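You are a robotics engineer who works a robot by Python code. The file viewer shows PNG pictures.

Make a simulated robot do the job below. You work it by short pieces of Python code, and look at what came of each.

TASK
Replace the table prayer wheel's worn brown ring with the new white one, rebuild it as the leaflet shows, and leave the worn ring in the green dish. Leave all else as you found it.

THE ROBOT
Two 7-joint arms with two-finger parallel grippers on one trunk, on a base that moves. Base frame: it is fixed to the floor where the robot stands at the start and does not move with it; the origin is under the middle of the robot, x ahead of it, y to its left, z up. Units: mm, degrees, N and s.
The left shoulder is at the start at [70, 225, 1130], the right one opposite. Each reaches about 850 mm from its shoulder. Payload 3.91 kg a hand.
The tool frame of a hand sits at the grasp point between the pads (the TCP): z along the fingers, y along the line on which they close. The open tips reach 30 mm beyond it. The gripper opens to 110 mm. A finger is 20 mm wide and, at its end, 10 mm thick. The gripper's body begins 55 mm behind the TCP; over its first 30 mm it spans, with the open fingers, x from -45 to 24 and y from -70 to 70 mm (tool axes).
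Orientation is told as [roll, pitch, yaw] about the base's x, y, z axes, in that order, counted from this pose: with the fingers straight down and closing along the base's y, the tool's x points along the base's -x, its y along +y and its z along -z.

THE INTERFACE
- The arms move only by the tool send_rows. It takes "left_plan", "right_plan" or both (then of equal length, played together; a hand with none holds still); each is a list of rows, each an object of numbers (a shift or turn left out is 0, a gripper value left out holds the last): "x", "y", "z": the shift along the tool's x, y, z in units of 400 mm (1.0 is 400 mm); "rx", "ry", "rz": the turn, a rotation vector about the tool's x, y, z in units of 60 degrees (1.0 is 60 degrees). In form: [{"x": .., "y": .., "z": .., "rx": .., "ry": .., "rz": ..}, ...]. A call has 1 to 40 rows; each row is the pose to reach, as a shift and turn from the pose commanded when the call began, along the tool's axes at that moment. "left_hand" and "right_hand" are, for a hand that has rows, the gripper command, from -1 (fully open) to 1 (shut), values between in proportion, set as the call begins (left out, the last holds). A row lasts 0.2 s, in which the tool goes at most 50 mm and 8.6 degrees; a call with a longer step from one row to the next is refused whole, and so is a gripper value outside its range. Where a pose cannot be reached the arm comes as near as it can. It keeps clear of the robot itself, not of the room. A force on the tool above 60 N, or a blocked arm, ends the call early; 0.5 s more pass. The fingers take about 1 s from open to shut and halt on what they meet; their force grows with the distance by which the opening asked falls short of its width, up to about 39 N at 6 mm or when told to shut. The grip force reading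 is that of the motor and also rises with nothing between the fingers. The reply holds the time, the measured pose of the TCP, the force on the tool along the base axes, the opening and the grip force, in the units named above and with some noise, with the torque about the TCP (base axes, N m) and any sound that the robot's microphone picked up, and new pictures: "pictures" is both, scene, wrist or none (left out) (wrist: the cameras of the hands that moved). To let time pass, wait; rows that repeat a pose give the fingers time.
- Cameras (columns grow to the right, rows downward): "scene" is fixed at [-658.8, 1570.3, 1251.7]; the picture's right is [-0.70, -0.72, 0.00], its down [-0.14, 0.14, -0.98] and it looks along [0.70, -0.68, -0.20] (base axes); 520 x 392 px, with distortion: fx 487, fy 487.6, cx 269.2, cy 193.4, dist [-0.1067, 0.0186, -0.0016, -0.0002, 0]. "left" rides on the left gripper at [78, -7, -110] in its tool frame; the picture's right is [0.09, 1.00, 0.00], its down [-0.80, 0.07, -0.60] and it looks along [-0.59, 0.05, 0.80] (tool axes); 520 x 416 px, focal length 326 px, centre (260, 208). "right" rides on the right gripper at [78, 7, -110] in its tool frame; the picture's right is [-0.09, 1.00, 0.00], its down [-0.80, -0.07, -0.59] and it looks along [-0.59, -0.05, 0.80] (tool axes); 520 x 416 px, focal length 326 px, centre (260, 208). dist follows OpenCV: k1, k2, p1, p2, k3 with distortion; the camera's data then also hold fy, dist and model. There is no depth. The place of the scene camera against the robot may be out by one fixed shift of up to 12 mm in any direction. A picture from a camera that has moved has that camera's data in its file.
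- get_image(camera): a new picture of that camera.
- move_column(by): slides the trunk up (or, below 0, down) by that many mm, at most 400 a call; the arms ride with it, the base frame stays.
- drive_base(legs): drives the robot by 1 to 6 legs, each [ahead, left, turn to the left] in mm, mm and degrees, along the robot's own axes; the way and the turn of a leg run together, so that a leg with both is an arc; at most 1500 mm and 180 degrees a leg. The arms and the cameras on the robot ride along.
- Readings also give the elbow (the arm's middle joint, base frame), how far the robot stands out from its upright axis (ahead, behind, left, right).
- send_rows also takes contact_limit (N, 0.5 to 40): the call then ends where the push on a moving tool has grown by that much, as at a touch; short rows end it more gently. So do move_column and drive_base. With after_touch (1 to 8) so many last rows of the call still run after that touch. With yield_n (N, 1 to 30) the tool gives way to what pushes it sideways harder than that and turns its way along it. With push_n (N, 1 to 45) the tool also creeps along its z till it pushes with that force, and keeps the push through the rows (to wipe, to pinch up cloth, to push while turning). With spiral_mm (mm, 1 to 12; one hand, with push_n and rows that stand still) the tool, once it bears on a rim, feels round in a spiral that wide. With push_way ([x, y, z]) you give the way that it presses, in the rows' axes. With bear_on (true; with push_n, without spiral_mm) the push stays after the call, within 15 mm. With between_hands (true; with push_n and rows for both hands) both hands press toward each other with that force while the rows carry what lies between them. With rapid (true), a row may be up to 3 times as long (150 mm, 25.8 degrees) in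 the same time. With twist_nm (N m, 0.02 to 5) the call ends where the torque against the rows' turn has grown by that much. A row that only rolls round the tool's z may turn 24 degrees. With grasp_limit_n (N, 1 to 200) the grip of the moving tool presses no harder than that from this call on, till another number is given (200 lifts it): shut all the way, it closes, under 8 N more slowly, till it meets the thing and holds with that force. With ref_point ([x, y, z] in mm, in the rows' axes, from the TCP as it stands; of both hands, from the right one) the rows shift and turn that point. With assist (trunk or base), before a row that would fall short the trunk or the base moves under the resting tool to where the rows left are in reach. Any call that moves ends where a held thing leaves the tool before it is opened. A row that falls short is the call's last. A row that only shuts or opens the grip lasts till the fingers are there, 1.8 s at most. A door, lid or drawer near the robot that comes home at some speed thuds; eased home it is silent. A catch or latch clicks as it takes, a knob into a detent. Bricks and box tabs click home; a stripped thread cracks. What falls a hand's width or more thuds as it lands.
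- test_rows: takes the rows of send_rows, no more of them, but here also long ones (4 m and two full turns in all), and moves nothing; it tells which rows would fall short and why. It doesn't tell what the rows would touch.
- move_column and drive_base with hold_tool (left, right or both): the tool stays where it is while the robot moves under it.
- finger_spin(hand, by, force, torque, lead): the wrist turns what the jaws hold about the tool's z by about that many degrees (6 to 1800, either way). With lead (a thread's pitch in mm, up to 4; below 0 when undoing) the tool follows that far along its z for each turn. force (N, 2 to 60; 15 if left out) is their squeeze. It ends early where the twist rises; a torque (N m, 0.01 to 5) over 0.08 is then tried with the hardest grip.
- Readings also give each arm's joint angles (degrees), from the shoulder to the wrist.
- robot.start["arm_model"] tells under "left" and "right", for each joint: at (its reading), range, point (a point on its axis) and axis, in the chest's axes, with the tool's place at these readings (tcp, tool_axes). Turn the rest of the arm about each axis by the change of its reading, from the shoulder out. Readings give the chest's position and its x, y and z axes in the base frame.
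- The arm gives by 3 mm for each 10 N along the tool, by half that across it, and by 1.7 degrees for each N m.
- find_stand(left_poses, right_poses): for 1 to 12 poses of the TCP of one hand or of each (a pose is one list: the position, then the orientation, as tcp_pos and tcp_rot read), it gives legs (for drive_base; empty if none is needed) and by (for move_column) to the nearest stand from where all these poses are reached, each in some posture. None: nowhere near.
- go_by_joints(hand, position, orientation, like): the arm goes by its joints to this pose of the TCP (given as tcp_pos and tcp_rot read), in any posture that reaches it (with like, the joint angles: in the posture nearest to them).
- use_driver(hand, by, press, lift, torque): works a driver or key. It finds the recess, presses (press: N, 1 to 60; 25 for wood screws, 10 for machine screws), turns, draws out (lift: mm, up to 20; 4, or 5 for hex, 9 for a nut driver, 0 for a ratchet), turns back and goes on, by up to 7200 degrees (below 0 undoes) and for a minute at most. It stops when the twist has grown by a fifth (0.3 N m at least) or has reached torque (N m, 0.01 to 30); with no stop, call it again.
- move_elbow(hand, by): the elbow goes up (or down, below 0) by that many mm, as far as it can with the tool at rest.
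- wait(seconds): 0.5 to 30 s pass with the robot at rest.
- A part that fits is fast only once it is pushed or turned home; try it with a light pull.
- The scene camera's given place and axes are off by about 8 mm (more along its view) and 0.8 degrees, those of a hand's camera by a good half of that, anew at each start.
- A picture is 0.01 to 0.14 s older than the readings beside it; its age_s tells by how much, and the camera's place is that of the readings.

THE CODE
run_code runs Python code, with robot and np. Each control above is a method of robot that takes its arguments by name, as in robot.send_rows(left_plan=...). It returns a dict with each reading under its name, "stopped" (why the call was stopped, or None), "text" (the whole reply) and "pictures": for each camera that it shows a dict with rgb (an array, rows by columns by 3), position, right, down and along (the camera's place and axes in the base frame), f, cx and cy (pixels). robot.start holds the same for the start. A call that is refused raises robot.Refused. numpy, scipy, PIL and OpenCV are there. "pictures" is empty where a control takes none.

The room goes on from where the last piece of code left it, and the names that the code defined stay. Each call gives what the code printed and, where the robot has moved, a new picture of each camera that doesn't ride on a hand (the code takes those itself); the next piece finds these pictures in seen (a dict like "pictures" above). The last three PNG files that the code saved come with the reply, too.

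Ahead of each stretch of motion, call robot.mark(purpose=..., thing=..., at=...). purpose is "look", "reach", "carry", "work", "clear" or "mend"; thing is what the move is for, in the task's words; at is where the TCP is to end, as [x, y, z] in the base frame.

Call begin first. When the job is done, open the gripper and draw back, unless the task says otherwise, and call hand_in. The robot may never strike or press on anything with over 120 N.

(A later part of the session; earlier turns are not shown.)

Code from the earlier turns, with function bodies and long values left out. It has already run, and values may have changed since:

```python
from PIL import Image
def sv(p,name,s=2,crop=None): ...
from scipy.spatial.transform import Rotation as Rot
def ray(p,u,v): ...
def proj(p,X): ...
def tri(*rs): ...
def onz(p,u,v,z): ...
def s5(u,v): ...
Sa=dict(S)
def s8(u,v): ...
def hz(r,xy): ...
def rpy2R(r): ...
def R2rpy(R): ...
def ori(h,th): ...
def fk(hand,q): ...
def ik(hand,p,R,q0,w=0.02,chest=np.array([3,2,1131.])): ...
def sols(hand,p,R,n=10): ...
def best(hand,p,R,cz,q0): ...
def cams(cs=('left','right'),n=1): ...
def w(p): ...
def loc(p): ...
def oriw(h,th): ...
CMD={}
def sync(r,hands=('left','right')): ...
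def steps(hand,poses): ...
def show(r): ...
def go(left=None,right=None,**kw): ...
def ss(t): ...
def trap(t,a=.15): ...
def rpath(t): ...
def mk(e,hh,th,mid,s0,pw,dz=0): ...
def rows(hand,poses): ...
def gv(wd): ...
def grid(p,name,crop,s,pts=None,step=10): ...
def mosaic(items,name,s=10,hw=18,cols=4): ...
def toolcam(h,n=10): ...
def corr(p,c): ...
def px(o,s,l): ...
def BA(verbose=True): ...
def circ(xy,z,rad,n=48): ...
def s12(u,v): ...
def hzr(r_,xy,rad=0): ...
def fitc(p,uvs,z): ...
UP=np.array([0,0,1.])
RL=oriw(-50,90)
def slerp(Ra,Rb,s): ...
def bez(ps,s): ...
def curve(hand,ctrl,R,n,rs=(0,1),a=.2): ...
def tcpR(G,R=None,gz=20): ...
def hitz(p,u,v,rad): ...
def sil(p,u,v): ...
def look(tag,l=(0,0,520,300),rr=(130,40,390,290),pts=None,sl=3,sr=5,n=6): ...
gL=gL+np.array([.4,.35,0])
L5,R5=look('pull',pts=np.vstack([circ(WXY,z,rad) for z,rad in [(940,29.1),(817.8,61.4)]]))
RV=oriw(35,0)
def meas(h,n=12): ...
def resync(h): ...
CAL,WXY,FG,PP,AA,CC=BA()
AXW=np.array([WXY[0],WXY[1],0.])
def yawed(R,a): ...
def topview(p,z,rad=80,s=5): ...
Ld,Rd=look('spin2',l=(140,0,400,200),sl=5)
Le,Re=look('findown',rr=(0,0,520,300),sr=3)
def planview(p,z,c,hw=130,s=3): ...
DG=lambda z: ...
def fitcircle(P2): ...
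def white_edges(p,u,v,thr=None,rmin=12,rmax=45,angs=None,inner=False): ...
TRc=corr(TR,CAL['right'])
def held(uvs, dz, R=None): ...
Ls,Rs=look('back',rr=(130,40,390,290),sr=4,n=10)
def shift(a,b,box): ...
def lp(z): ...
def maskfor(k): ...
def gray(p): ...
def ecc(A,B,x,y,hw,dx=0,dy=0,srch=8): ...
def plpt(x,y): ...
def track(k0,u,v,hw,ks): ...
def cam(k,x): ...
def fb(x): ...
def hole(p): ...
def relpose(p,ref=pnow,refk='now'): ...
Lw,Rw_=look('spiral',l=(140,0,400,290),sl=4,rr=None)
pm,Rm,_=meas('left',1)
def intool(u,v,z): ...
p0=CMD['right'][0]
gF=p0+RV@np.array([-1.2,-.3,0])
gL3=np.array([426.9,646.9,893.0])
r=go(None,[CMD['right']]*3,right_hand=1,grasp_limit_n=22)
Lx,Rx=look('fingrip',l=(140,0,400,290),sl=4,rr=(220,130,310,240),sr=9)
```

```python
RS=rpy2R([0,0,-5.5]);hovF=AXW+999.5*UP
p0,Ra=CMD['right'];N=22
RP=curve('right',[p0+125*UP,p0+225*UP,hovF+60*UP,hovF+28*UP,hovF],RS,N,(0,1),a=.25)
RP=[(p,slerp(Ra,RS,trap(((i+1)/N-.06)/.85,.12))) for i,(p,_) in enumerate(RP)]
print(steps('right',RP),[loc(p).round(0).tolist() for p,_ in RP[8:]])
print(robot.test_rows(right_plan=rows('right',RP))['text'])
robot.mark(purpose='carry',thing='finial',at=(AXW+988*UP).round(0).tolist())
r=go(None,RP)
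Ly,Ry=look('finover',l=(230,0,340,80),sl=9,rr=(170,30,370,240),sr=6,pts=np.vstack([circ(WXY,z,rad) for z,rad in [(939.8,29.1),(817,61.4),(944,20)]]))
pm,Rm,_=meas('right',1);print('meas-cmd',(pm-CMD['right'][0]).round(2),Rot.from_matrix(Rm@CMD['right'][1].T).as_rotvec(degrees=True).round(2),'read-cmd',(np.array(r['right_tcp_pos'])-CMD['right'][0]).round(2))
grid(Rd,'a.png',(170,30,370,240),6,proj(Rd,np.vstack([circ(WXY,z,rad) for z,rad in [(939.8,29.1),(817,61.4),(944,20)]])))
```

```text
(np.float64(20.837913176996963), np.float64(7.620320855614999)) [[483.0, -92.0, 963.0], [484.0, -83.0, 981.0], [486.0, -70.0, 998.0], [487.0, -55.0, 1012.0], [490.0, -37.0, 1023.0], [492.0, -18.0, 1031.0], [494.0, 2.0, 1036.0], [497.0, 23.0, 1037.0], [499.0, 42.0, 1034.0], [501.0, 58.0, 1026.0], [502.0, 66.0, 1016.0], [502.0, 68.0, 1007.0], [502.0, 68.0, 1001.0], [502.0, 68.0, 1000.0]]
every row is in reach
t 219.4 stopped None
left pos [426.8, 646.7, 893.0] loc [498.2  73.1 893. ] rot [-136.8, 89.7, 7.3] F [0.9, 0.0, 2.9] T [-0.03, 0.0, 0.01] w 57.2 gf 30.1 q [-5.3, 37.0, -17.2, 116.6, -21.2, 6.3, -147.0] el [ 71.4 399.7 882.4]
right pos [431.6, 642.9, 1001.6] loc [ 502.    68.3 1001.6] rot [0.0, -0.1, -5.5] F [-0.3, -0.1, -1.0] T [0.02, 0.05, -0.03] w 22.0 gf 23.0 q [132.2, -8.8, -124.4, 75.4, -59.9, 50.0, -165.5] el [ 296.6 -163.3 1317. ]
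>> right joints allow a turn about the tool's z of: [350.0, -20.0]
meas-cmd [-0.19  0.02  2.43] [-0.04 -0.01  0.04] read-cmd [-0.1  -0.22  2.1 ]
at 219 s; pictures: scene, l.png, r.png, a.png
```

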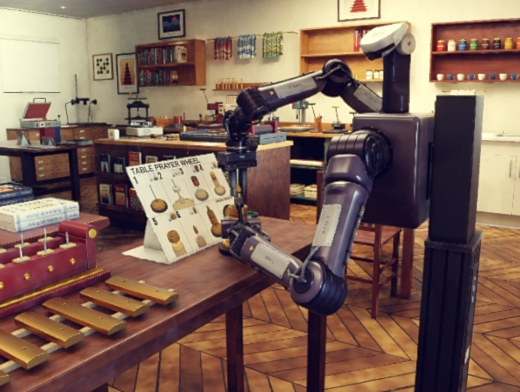

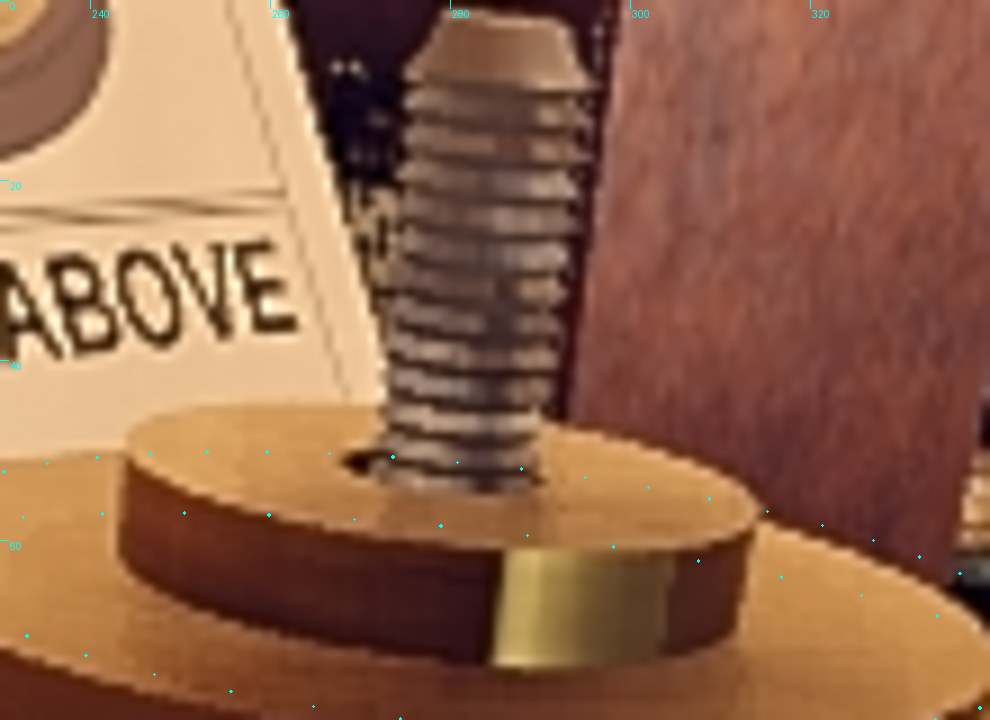

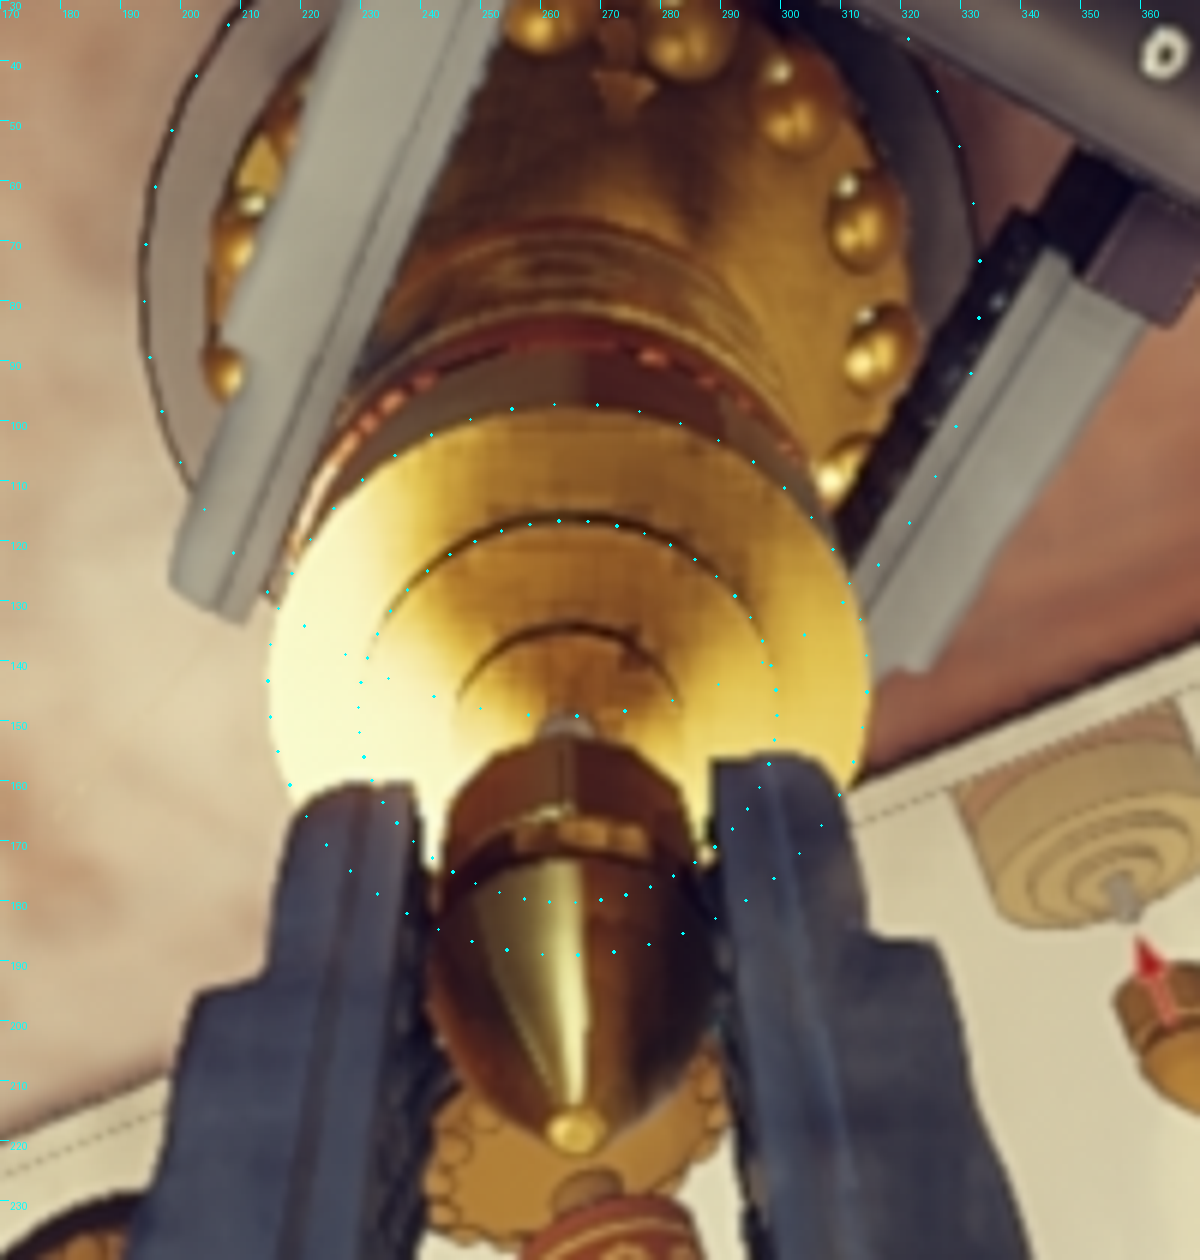

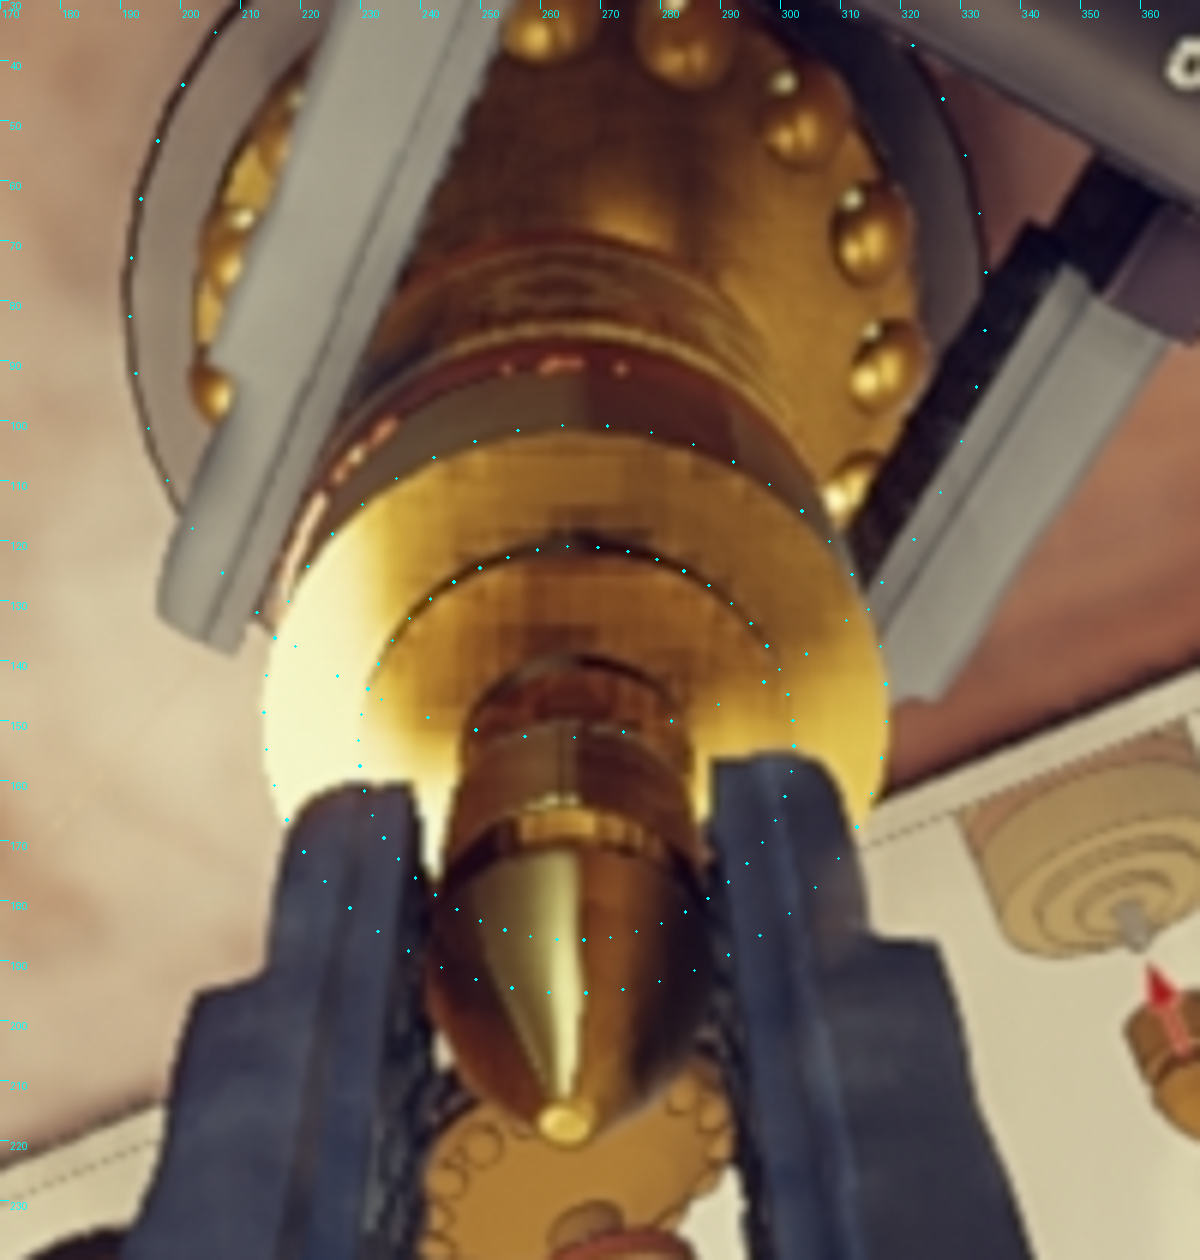

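```python
CMD['right']=(np.array([431.55,643.0,1001.8]),RS)
xyF=np.array([431.15,642.9,0])
robot.mark(purpose='work',thing='finial',at=(xyF+984*UP).round(0).tolist())
r=go(None,[(xyF+z*UP,RS) for z in(1000,997.5,995,993,991,989,987,985,983.5)],contact_limit=4)
Lz,Rz=look('finon',l=(230,0,340,80),sl=9,rr=(210,100,320,240),sr=7)
print(meas('right',1)[0])
```

```text
t 221.5 stopped stopped in row 8 (right hand): the force on the tool changed by as much as was asked; the commanded pose now lies on the row's line, as far along as the tool got
left pos [426.7, 646.7, 893.0] loc [498.1  73.2 893. ] rot [-130.4, 89.8, 13.4] F [-0.3, -0.5, 1.0] T [0.0, 0.05, 0.04] w 57.2 gf 29.5 q [-5.3, 37.0, -17.2, 116.7, -21.3, 6.2, -146.9] el [ 71.4 399.7 882.4]
right pos [431.8, 642.8, 987.0] loc [502.1  68.1 987. ] rot [0.1, -0.1, -5.5] F [1.4, 0.7, -0.3] T [0.06, -0.02, 0.0] w 22.0 gf 22.7 q [130.8, -8.3, -124.2, 76.5, -59.0, 47.9, -164.5] el [ 302.1 -165.  1311.1]
>> right joints allow a turn about the tool's z of: [350.0, -20.0]
>> stopped in row 8 (right hand): the force on the tool changed by as much as was asked; the commanded pose now lies on the row's line, as far along as the tool got
[429.87989869 642.12440595 988.38664317]
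at 221 s; pictures: scene, l.png, r.png
```

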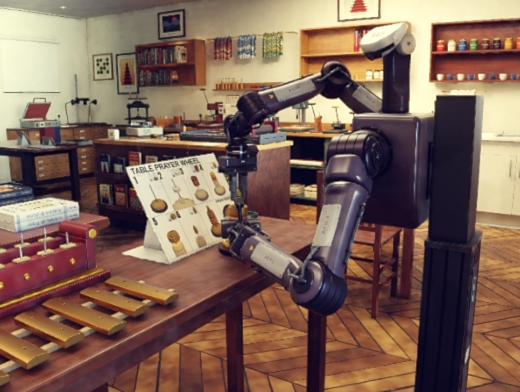

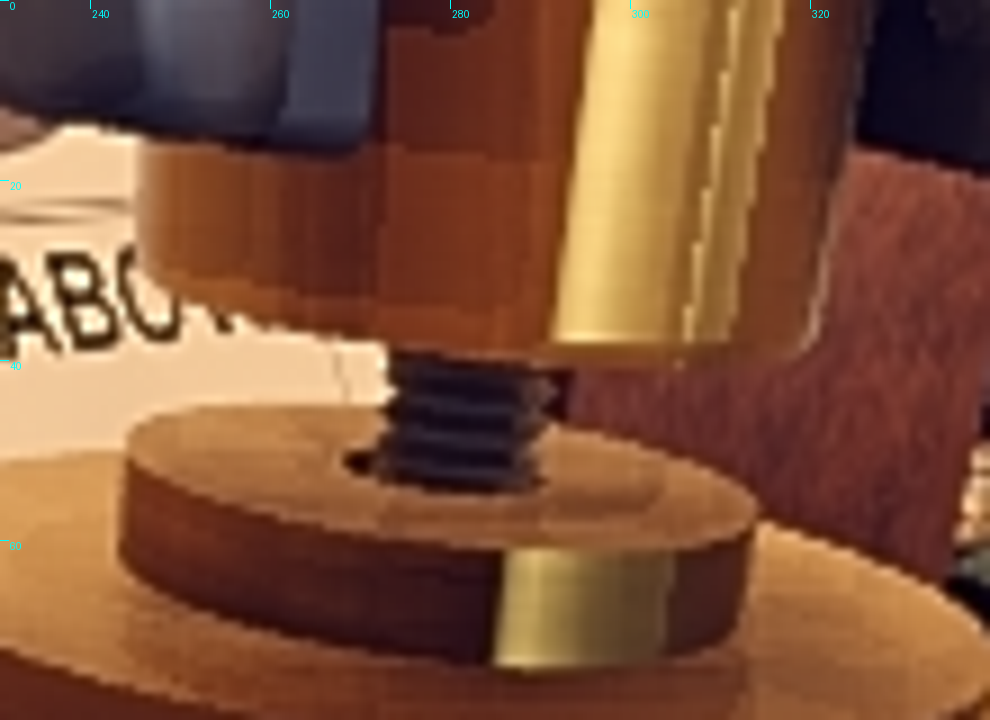

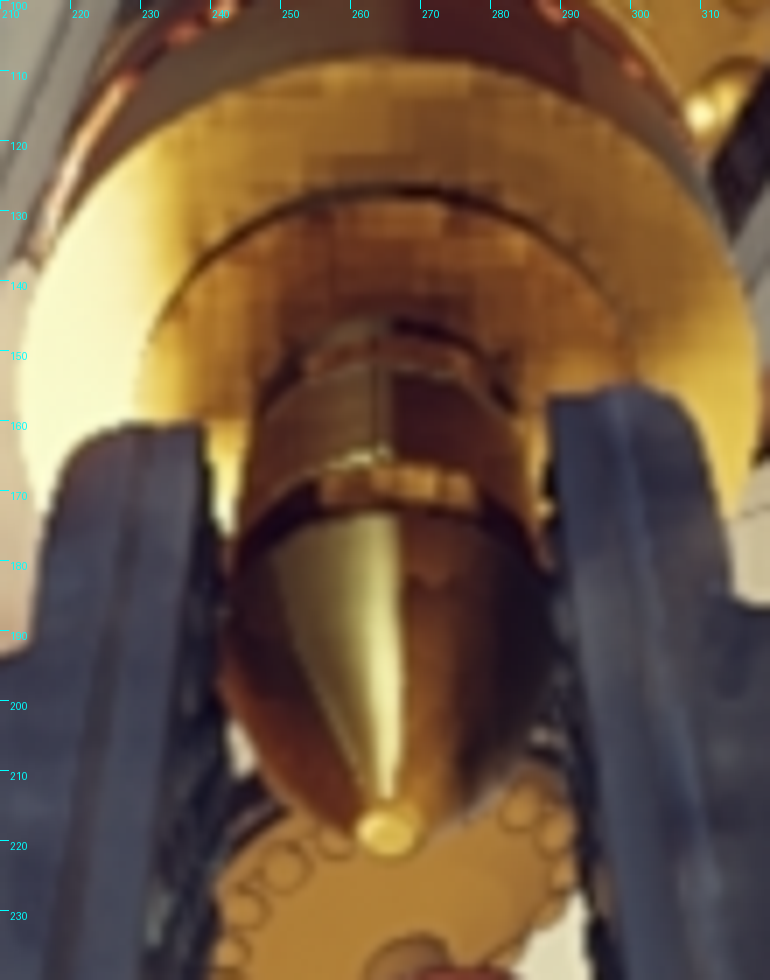

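```python
rw=[dict(x=0.,y=0.,z=0.,rz=float(a/60)) for a in np.linspace(20,280,14)]
print(robot.test_rows(right_plan=rw)['text'])
r=robot.send_rows(right_plan=rw,push_n=4,ref_point=[-0.5,0,0],twist_nm=0.2)
show(r)
La2,Ra2=look('stroke1',l=(230,0,340,80),sl=9,rr=None)
```

```text
every row is in reach
t 224.7 stopped None
left pos [426.6, 647.0, 893.0] loc [498.1  73.5 893. ] rot [-125.2, 89.8, 18.8] F [0.1, -0.4, -1.4] T [0.01, 0.04, 0.05] w 57.2 gf 30.7 q [-5.3, 37.0, -17.2, 116.6, -21.2, 6.2, -146.9] el [ 71.4 399.7 882.4]
right pos [431.6, 640.8, 986.5] loc [501.4  66.2 986.5] rot [-0.3, -0.1, 74.5] F [0.8, 0.5, 3.8] T [0.11, -0.02, 0.03] w 22.0 gf 22.4 q [116.1, -4.7, -104.1, 68.0, -85.0, 29.7, 100.4] el [ 338.  -183.5 1253.4]
>> right joints allow a turn about the tool's z of: [70.0, -210.0]
at 225 s; pictures: scene, l.png
```

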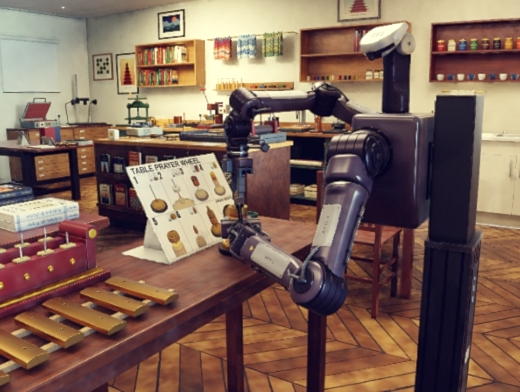

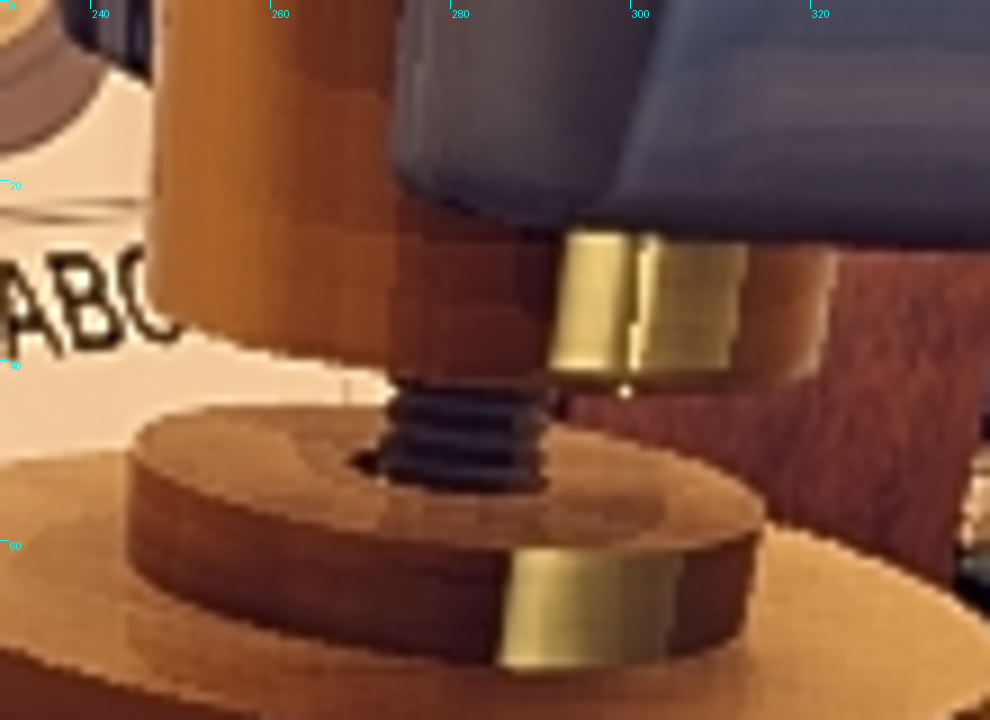

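```python
r=go([(gL3-1.6*UP,RL)],None)
r=robot.finger_spin(hand='right',by=1800,force=18,torque=0.15,lead=1.0)
show(r)
Lb2,Rb2=look('screw1',l=(230,0,340,80),sl=9,rr=(130,0,390,250),sr=4)
```

```text
t 225.1 stopped None
left pos [426.7, 646.9, 893.0] loc [498.2  73.3 893. ] rot [-129.1, 89.7, 14.6] F [-2.8, 0.8, 1.2] T [0.02, 0.12, -0.03] w 57.2 gf 29.8 q [-5.2, 37.0, -17.3, 116.6, -21.2, 6.2, -146.9] el [ 66.5 405.  883.6]
right pos [431.6, 640.8, 986.5] loc [501.4  66.2 986.5] rot [-0.3, -0.1, 74.4] F [2.4, 0.5, 3.0] T [0.06, -0.03, 0.01] w 22.0 gf 22.6 q [116.1, -4.7, -104.2, 68.0, -84.9, 29.7, 100.5] el [ 338.  -183.5 1253.4]
>> left joints allow a turn about the tool's z of: [30.0, -300.0]
t 292.8 stopped None
left pos [426.9, 646.9, 892.9] loc [498.4  73.3 892.9] rot [-138.4, 89.7, 5.7] F [0.0, -0.2, 2.7] T [-0.05, 0.04, -0.03] w 57.1 gf 29.2 q [-5.2, 37.0, -17.3, 116.5, -21.2, 6.3, -146.9] el [ 66.5 405.  883.6]
right pos [432.9, 642.7, 982.3] loc [503.2  67.8 982.3] rot [-0.3, 0.3, 31.9] F [-0.4, 0.1, 0.3] T [0.0, -0.03, 0.03] w 35.2 gf 0.2 q [116.0, -5.5, -105.1, 67.1, -84.8, 30.5, 142.6] el [ 338.7 -176.8 1254.9]
>> fingers rolled: 1130.0
>> strokes: 7
at 293 s; pictures: scene, l.png, r.png
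```

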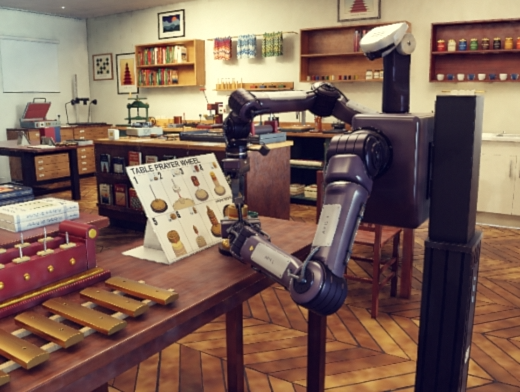

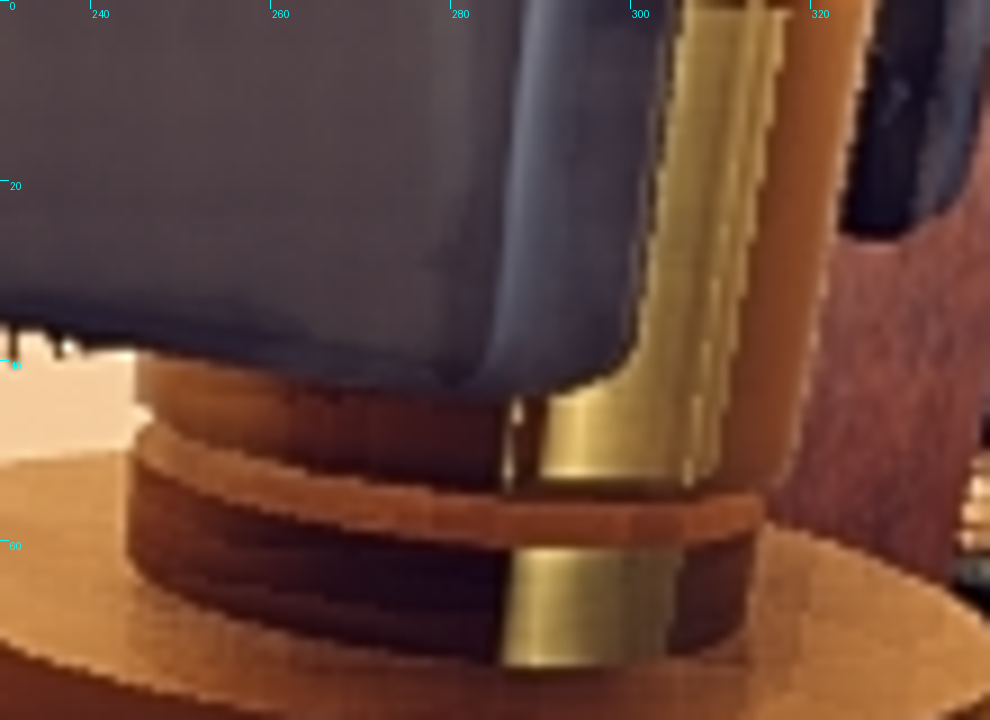

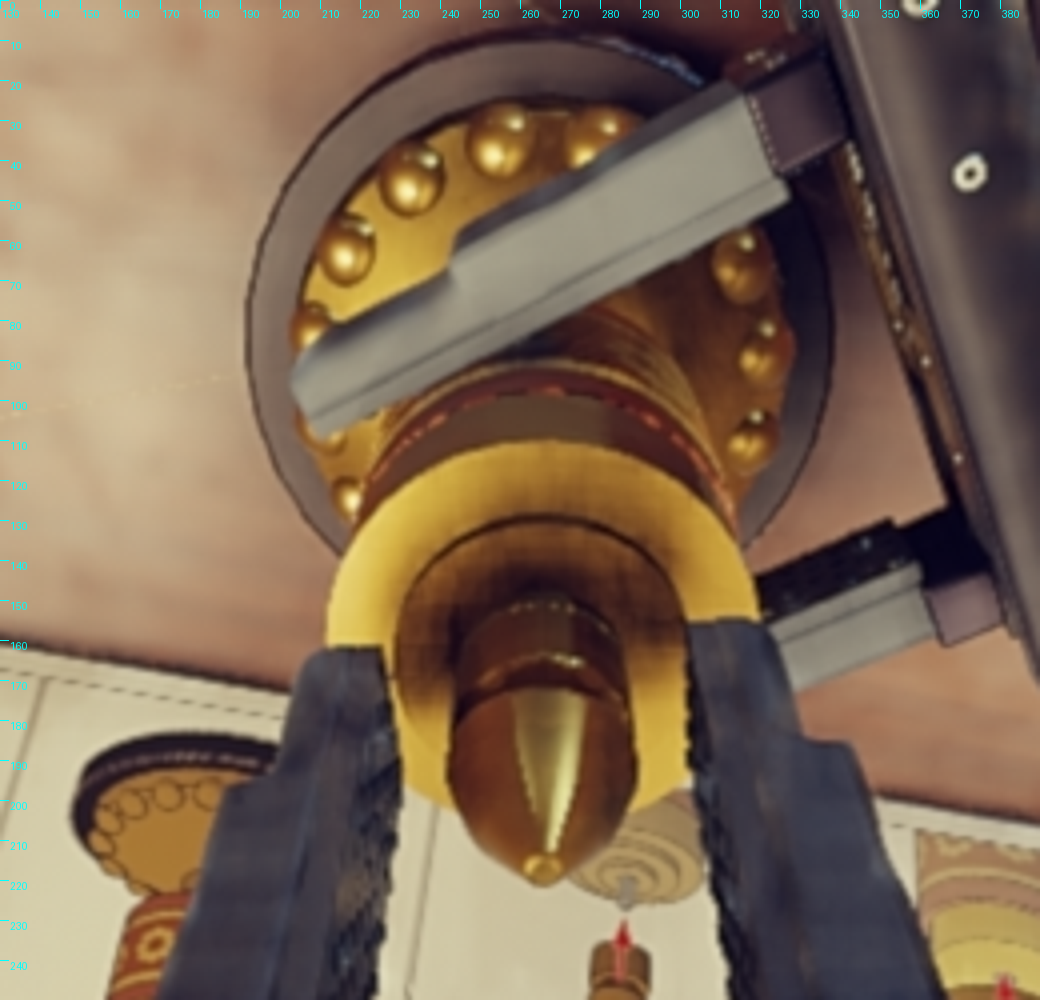

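```python
r=robot.finger_spin(hand='right',by=400,force=18,torque=0.15,lead=1.0)
show(r)
Lc2,Rc2=look('screw2',l=None,rr=(130,0,390,250),sr=4)
Image.fromarray(np.vstack([np.array(grid(x,None,(215,20,345,80),10)) for x in(L5,Lc2)])).save('b.png')
Image.fromarray(np.hstack([topview(Rb2,822),topview(Rc2,822)])).save('a.png')
```

```text
t 315.0 stopped the twist at the wrist rose to the torque asked for
left pos [426.9, 646.9, 892.9] loc [498.4  73.3 892.9] rot [-138.3, 89.7, 5.8] F [-0.5, -0.4, 3.4] T [-0.06, 0.06, 0.01] w 57.1 gf 30.0 q [-5.2, 37.0, -17.3, 116.5, -21.2, 6.3, -146.9] el [ 66.5 405.  883.6]
right pos [432.6, 643.8, 985.0] loc [503.1  68.9 985. ] rot [0.5, -0.3, 172.4] F [0.3, -0.1, -0.6] T [-0.03, 0.0, -0.02] w 35.9 gf 0.1 q [127.5, -8.2, -121.1, 73.8, -65.4, 45.8, 13.2] el [ 312.2 -164.8 1297.1]
>> fingers rolled: 21.0
>> strokes: 2
>> stopped: the twist at the wrist rose to the torque asked for
at 315 s; pictures: scene, r.png, b.png, a.png
```

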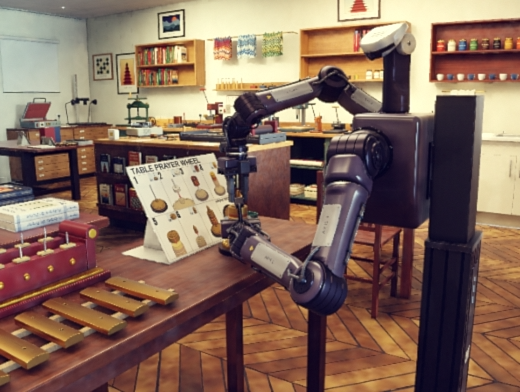

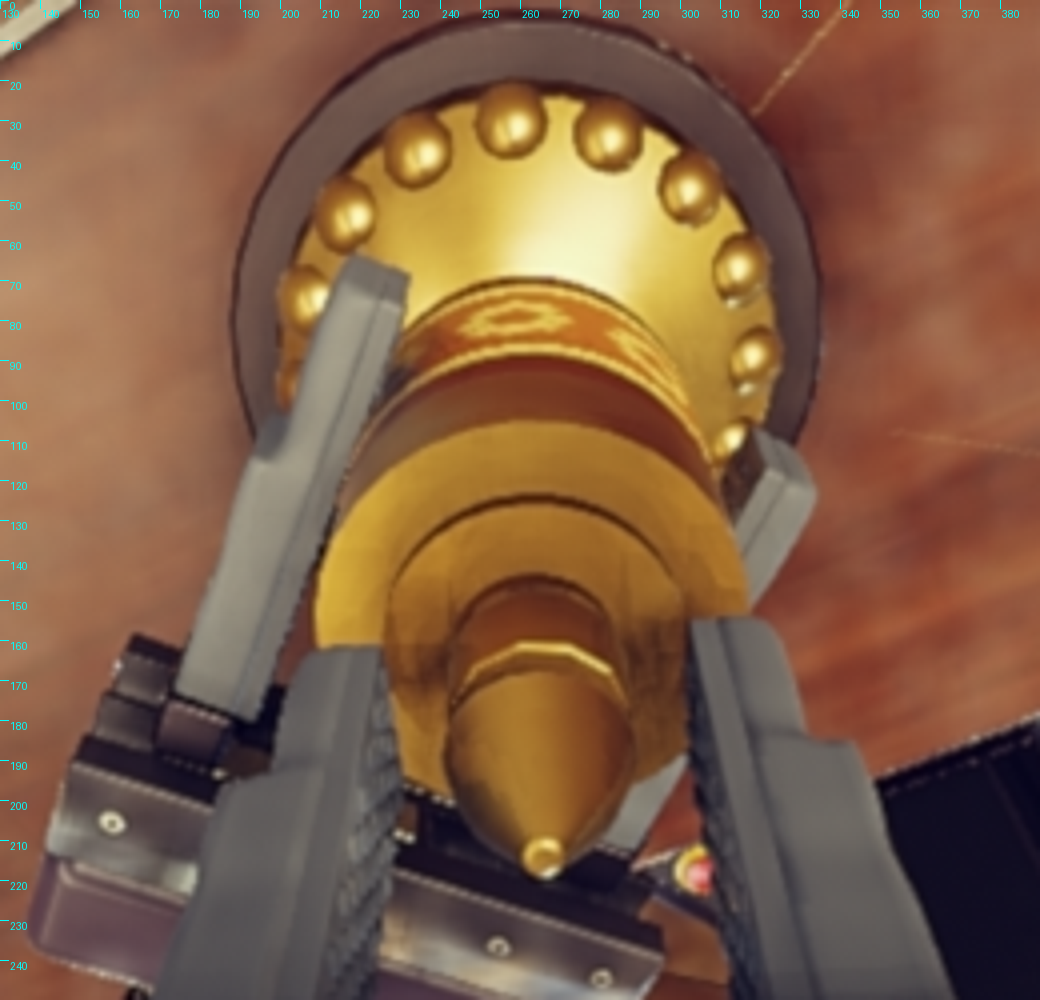

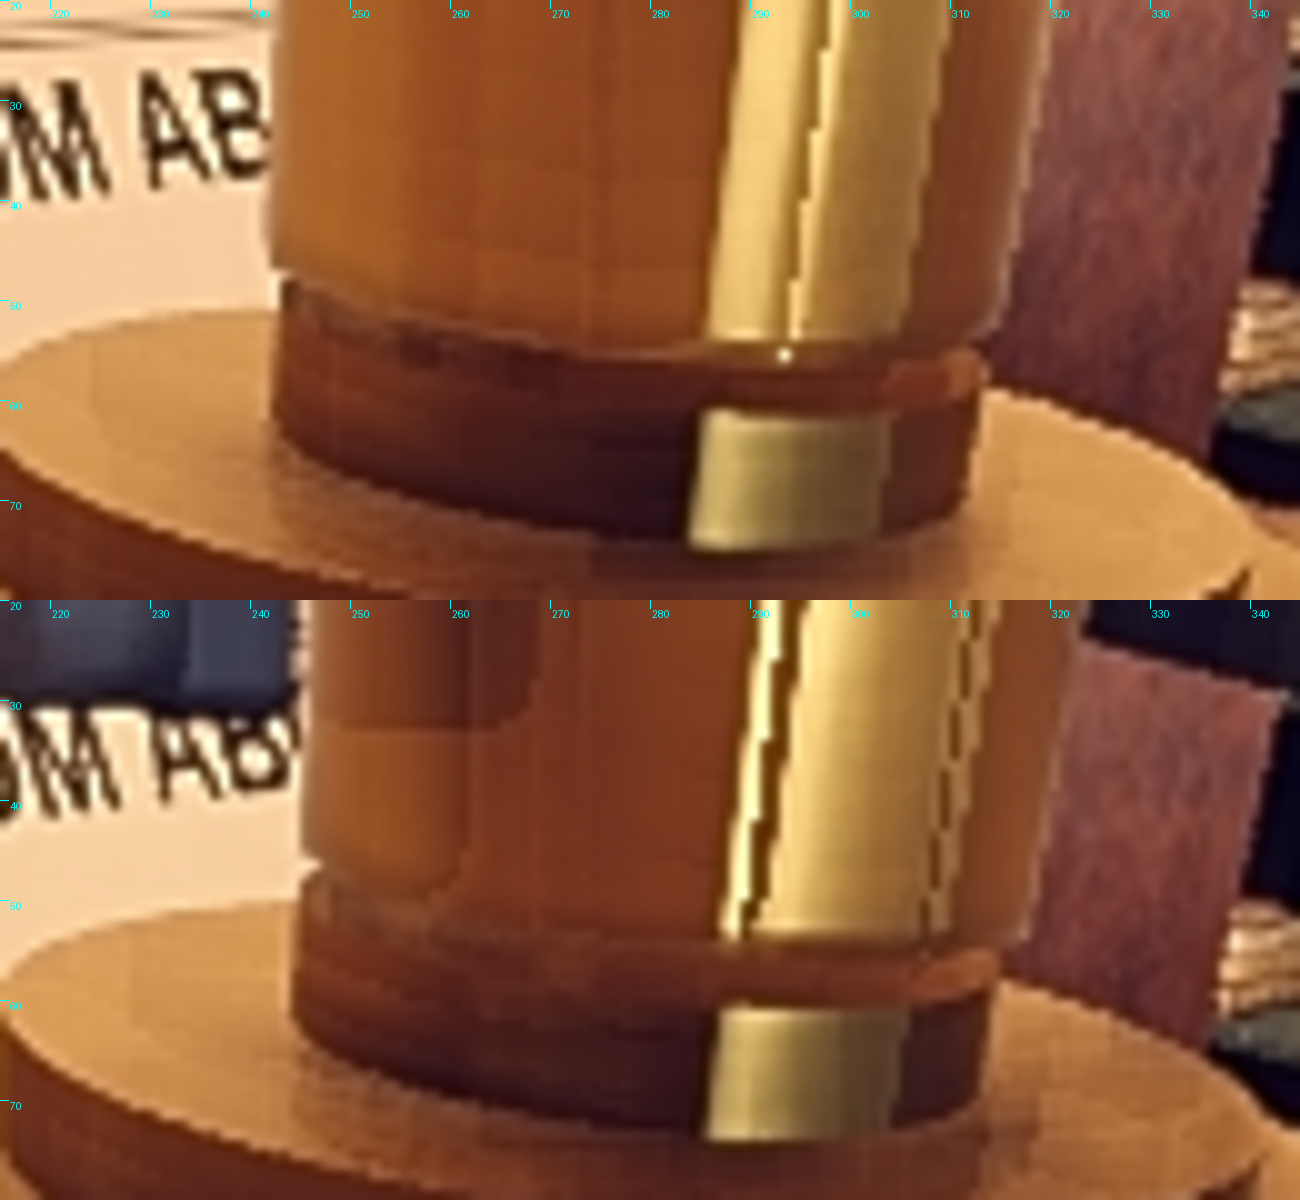

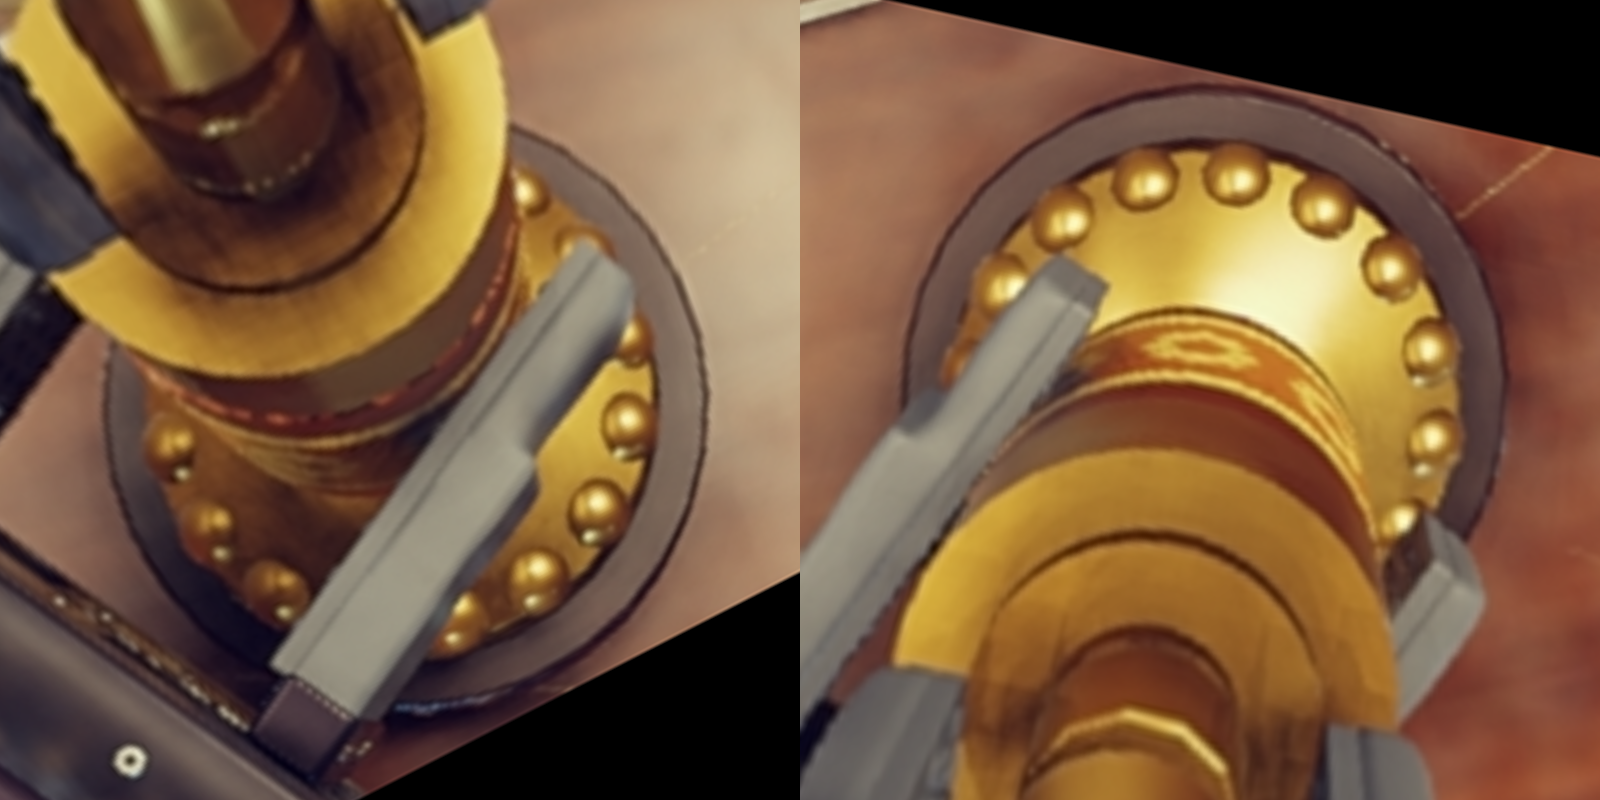

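```python
for h in('left','right'):
    pm,Rm,_=meas(h,1);CMD[h]=((pm+np.array(r[h+'_tcp_pos']))/2,slerp(Rm,rpy2R(r[h+'_tcp_rot']),.5))
CMD['left']=(CMD['left'][0]-1.5*UP,CMD['left'][1])
pl0,Rl0=CMD['left'];pr0,Rr0=CMD['right'];n=16
endL=pl0-125*RL[:,2]+35*UP
LP=[(pl0+1.0*UP,Rl0)]*4+curve('left',[pl0-70*RL[:,2]+2*UP,endL],RL,n-4,a=.35)
RP=curve('right',[pr0+60*UP,pr0+85*UP,w([455,-90,1075])],Rr0,n,a=.35)
print(robot.test_rows(left_plan=rows('left',LP),right_plan=rows('right',RP))['text'],[loc(p).round(0).tolist() for p,_ in RP[:8]])
robot.mark(purpose='clear',thing='table prayer wheel',at=endL.round(0).tolist())
r=go(LP,RP,left_hand=-1,right_hand=gv(70))
Lf2,Rf2=look('final',l=(120,60,400,290),sl=5,rr=(0,0,520,300),sr=2.5)
Sf=cams(('scene',),10)['scene']
Image.fromarray(np.hstack([np.array(grid(x,None,(190,175,310,270),6.5)) for x in(Sa,Sf)])).save('a.png')
```

```text
every row is in reach [[502.0, 69.0, 986.0], [502.0, 69.0, 992.0], [502.0, 68.0, 1002.0], [502.0, 68.0, 1015.0], [501.0, 64.0, 1031.0], [497.0, 52.0, 1048.0], [492.0, 34.0, 1058.0], [486.0, 15.0, 1064.0]]
t 319.3 stopped None
left pos [325.1, 720.5, 927.1] loc [417.6 169.5 927.1] rot [-108.2, 89.9, 35.8] F [-0.7, -0.2, 0.4] T [-0.02, -0.02, -0.01] w 110.0 gf 0.1 q [-38.3, 50.1, 12.8, 131.4, -18.1, 19.7, -137.3] el [-31.7 458.1 967.8]
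right pos [425.6, 477.4, 1073.9] loc [ 455.8  -90.8 1073.9] rot [0.5, -0.3, 172.3] F [-0.7, -0.5, 0.3] T [0.0, -0.01, -0.01] w 69.5 gf 0.0 q [144.7, 19.7, -121.6, 99.6, -73.5, 48.5, 3.9] el [ 245.1 -309.4 1356.3]
>> left joints allow a turn about the tool's z of: [40.0, -320.0]
>> right joints allow a turn about the tool's z of: [170.0, -190.0]
at 319 s; pictures: scene, l.png, r.png, a.png
```

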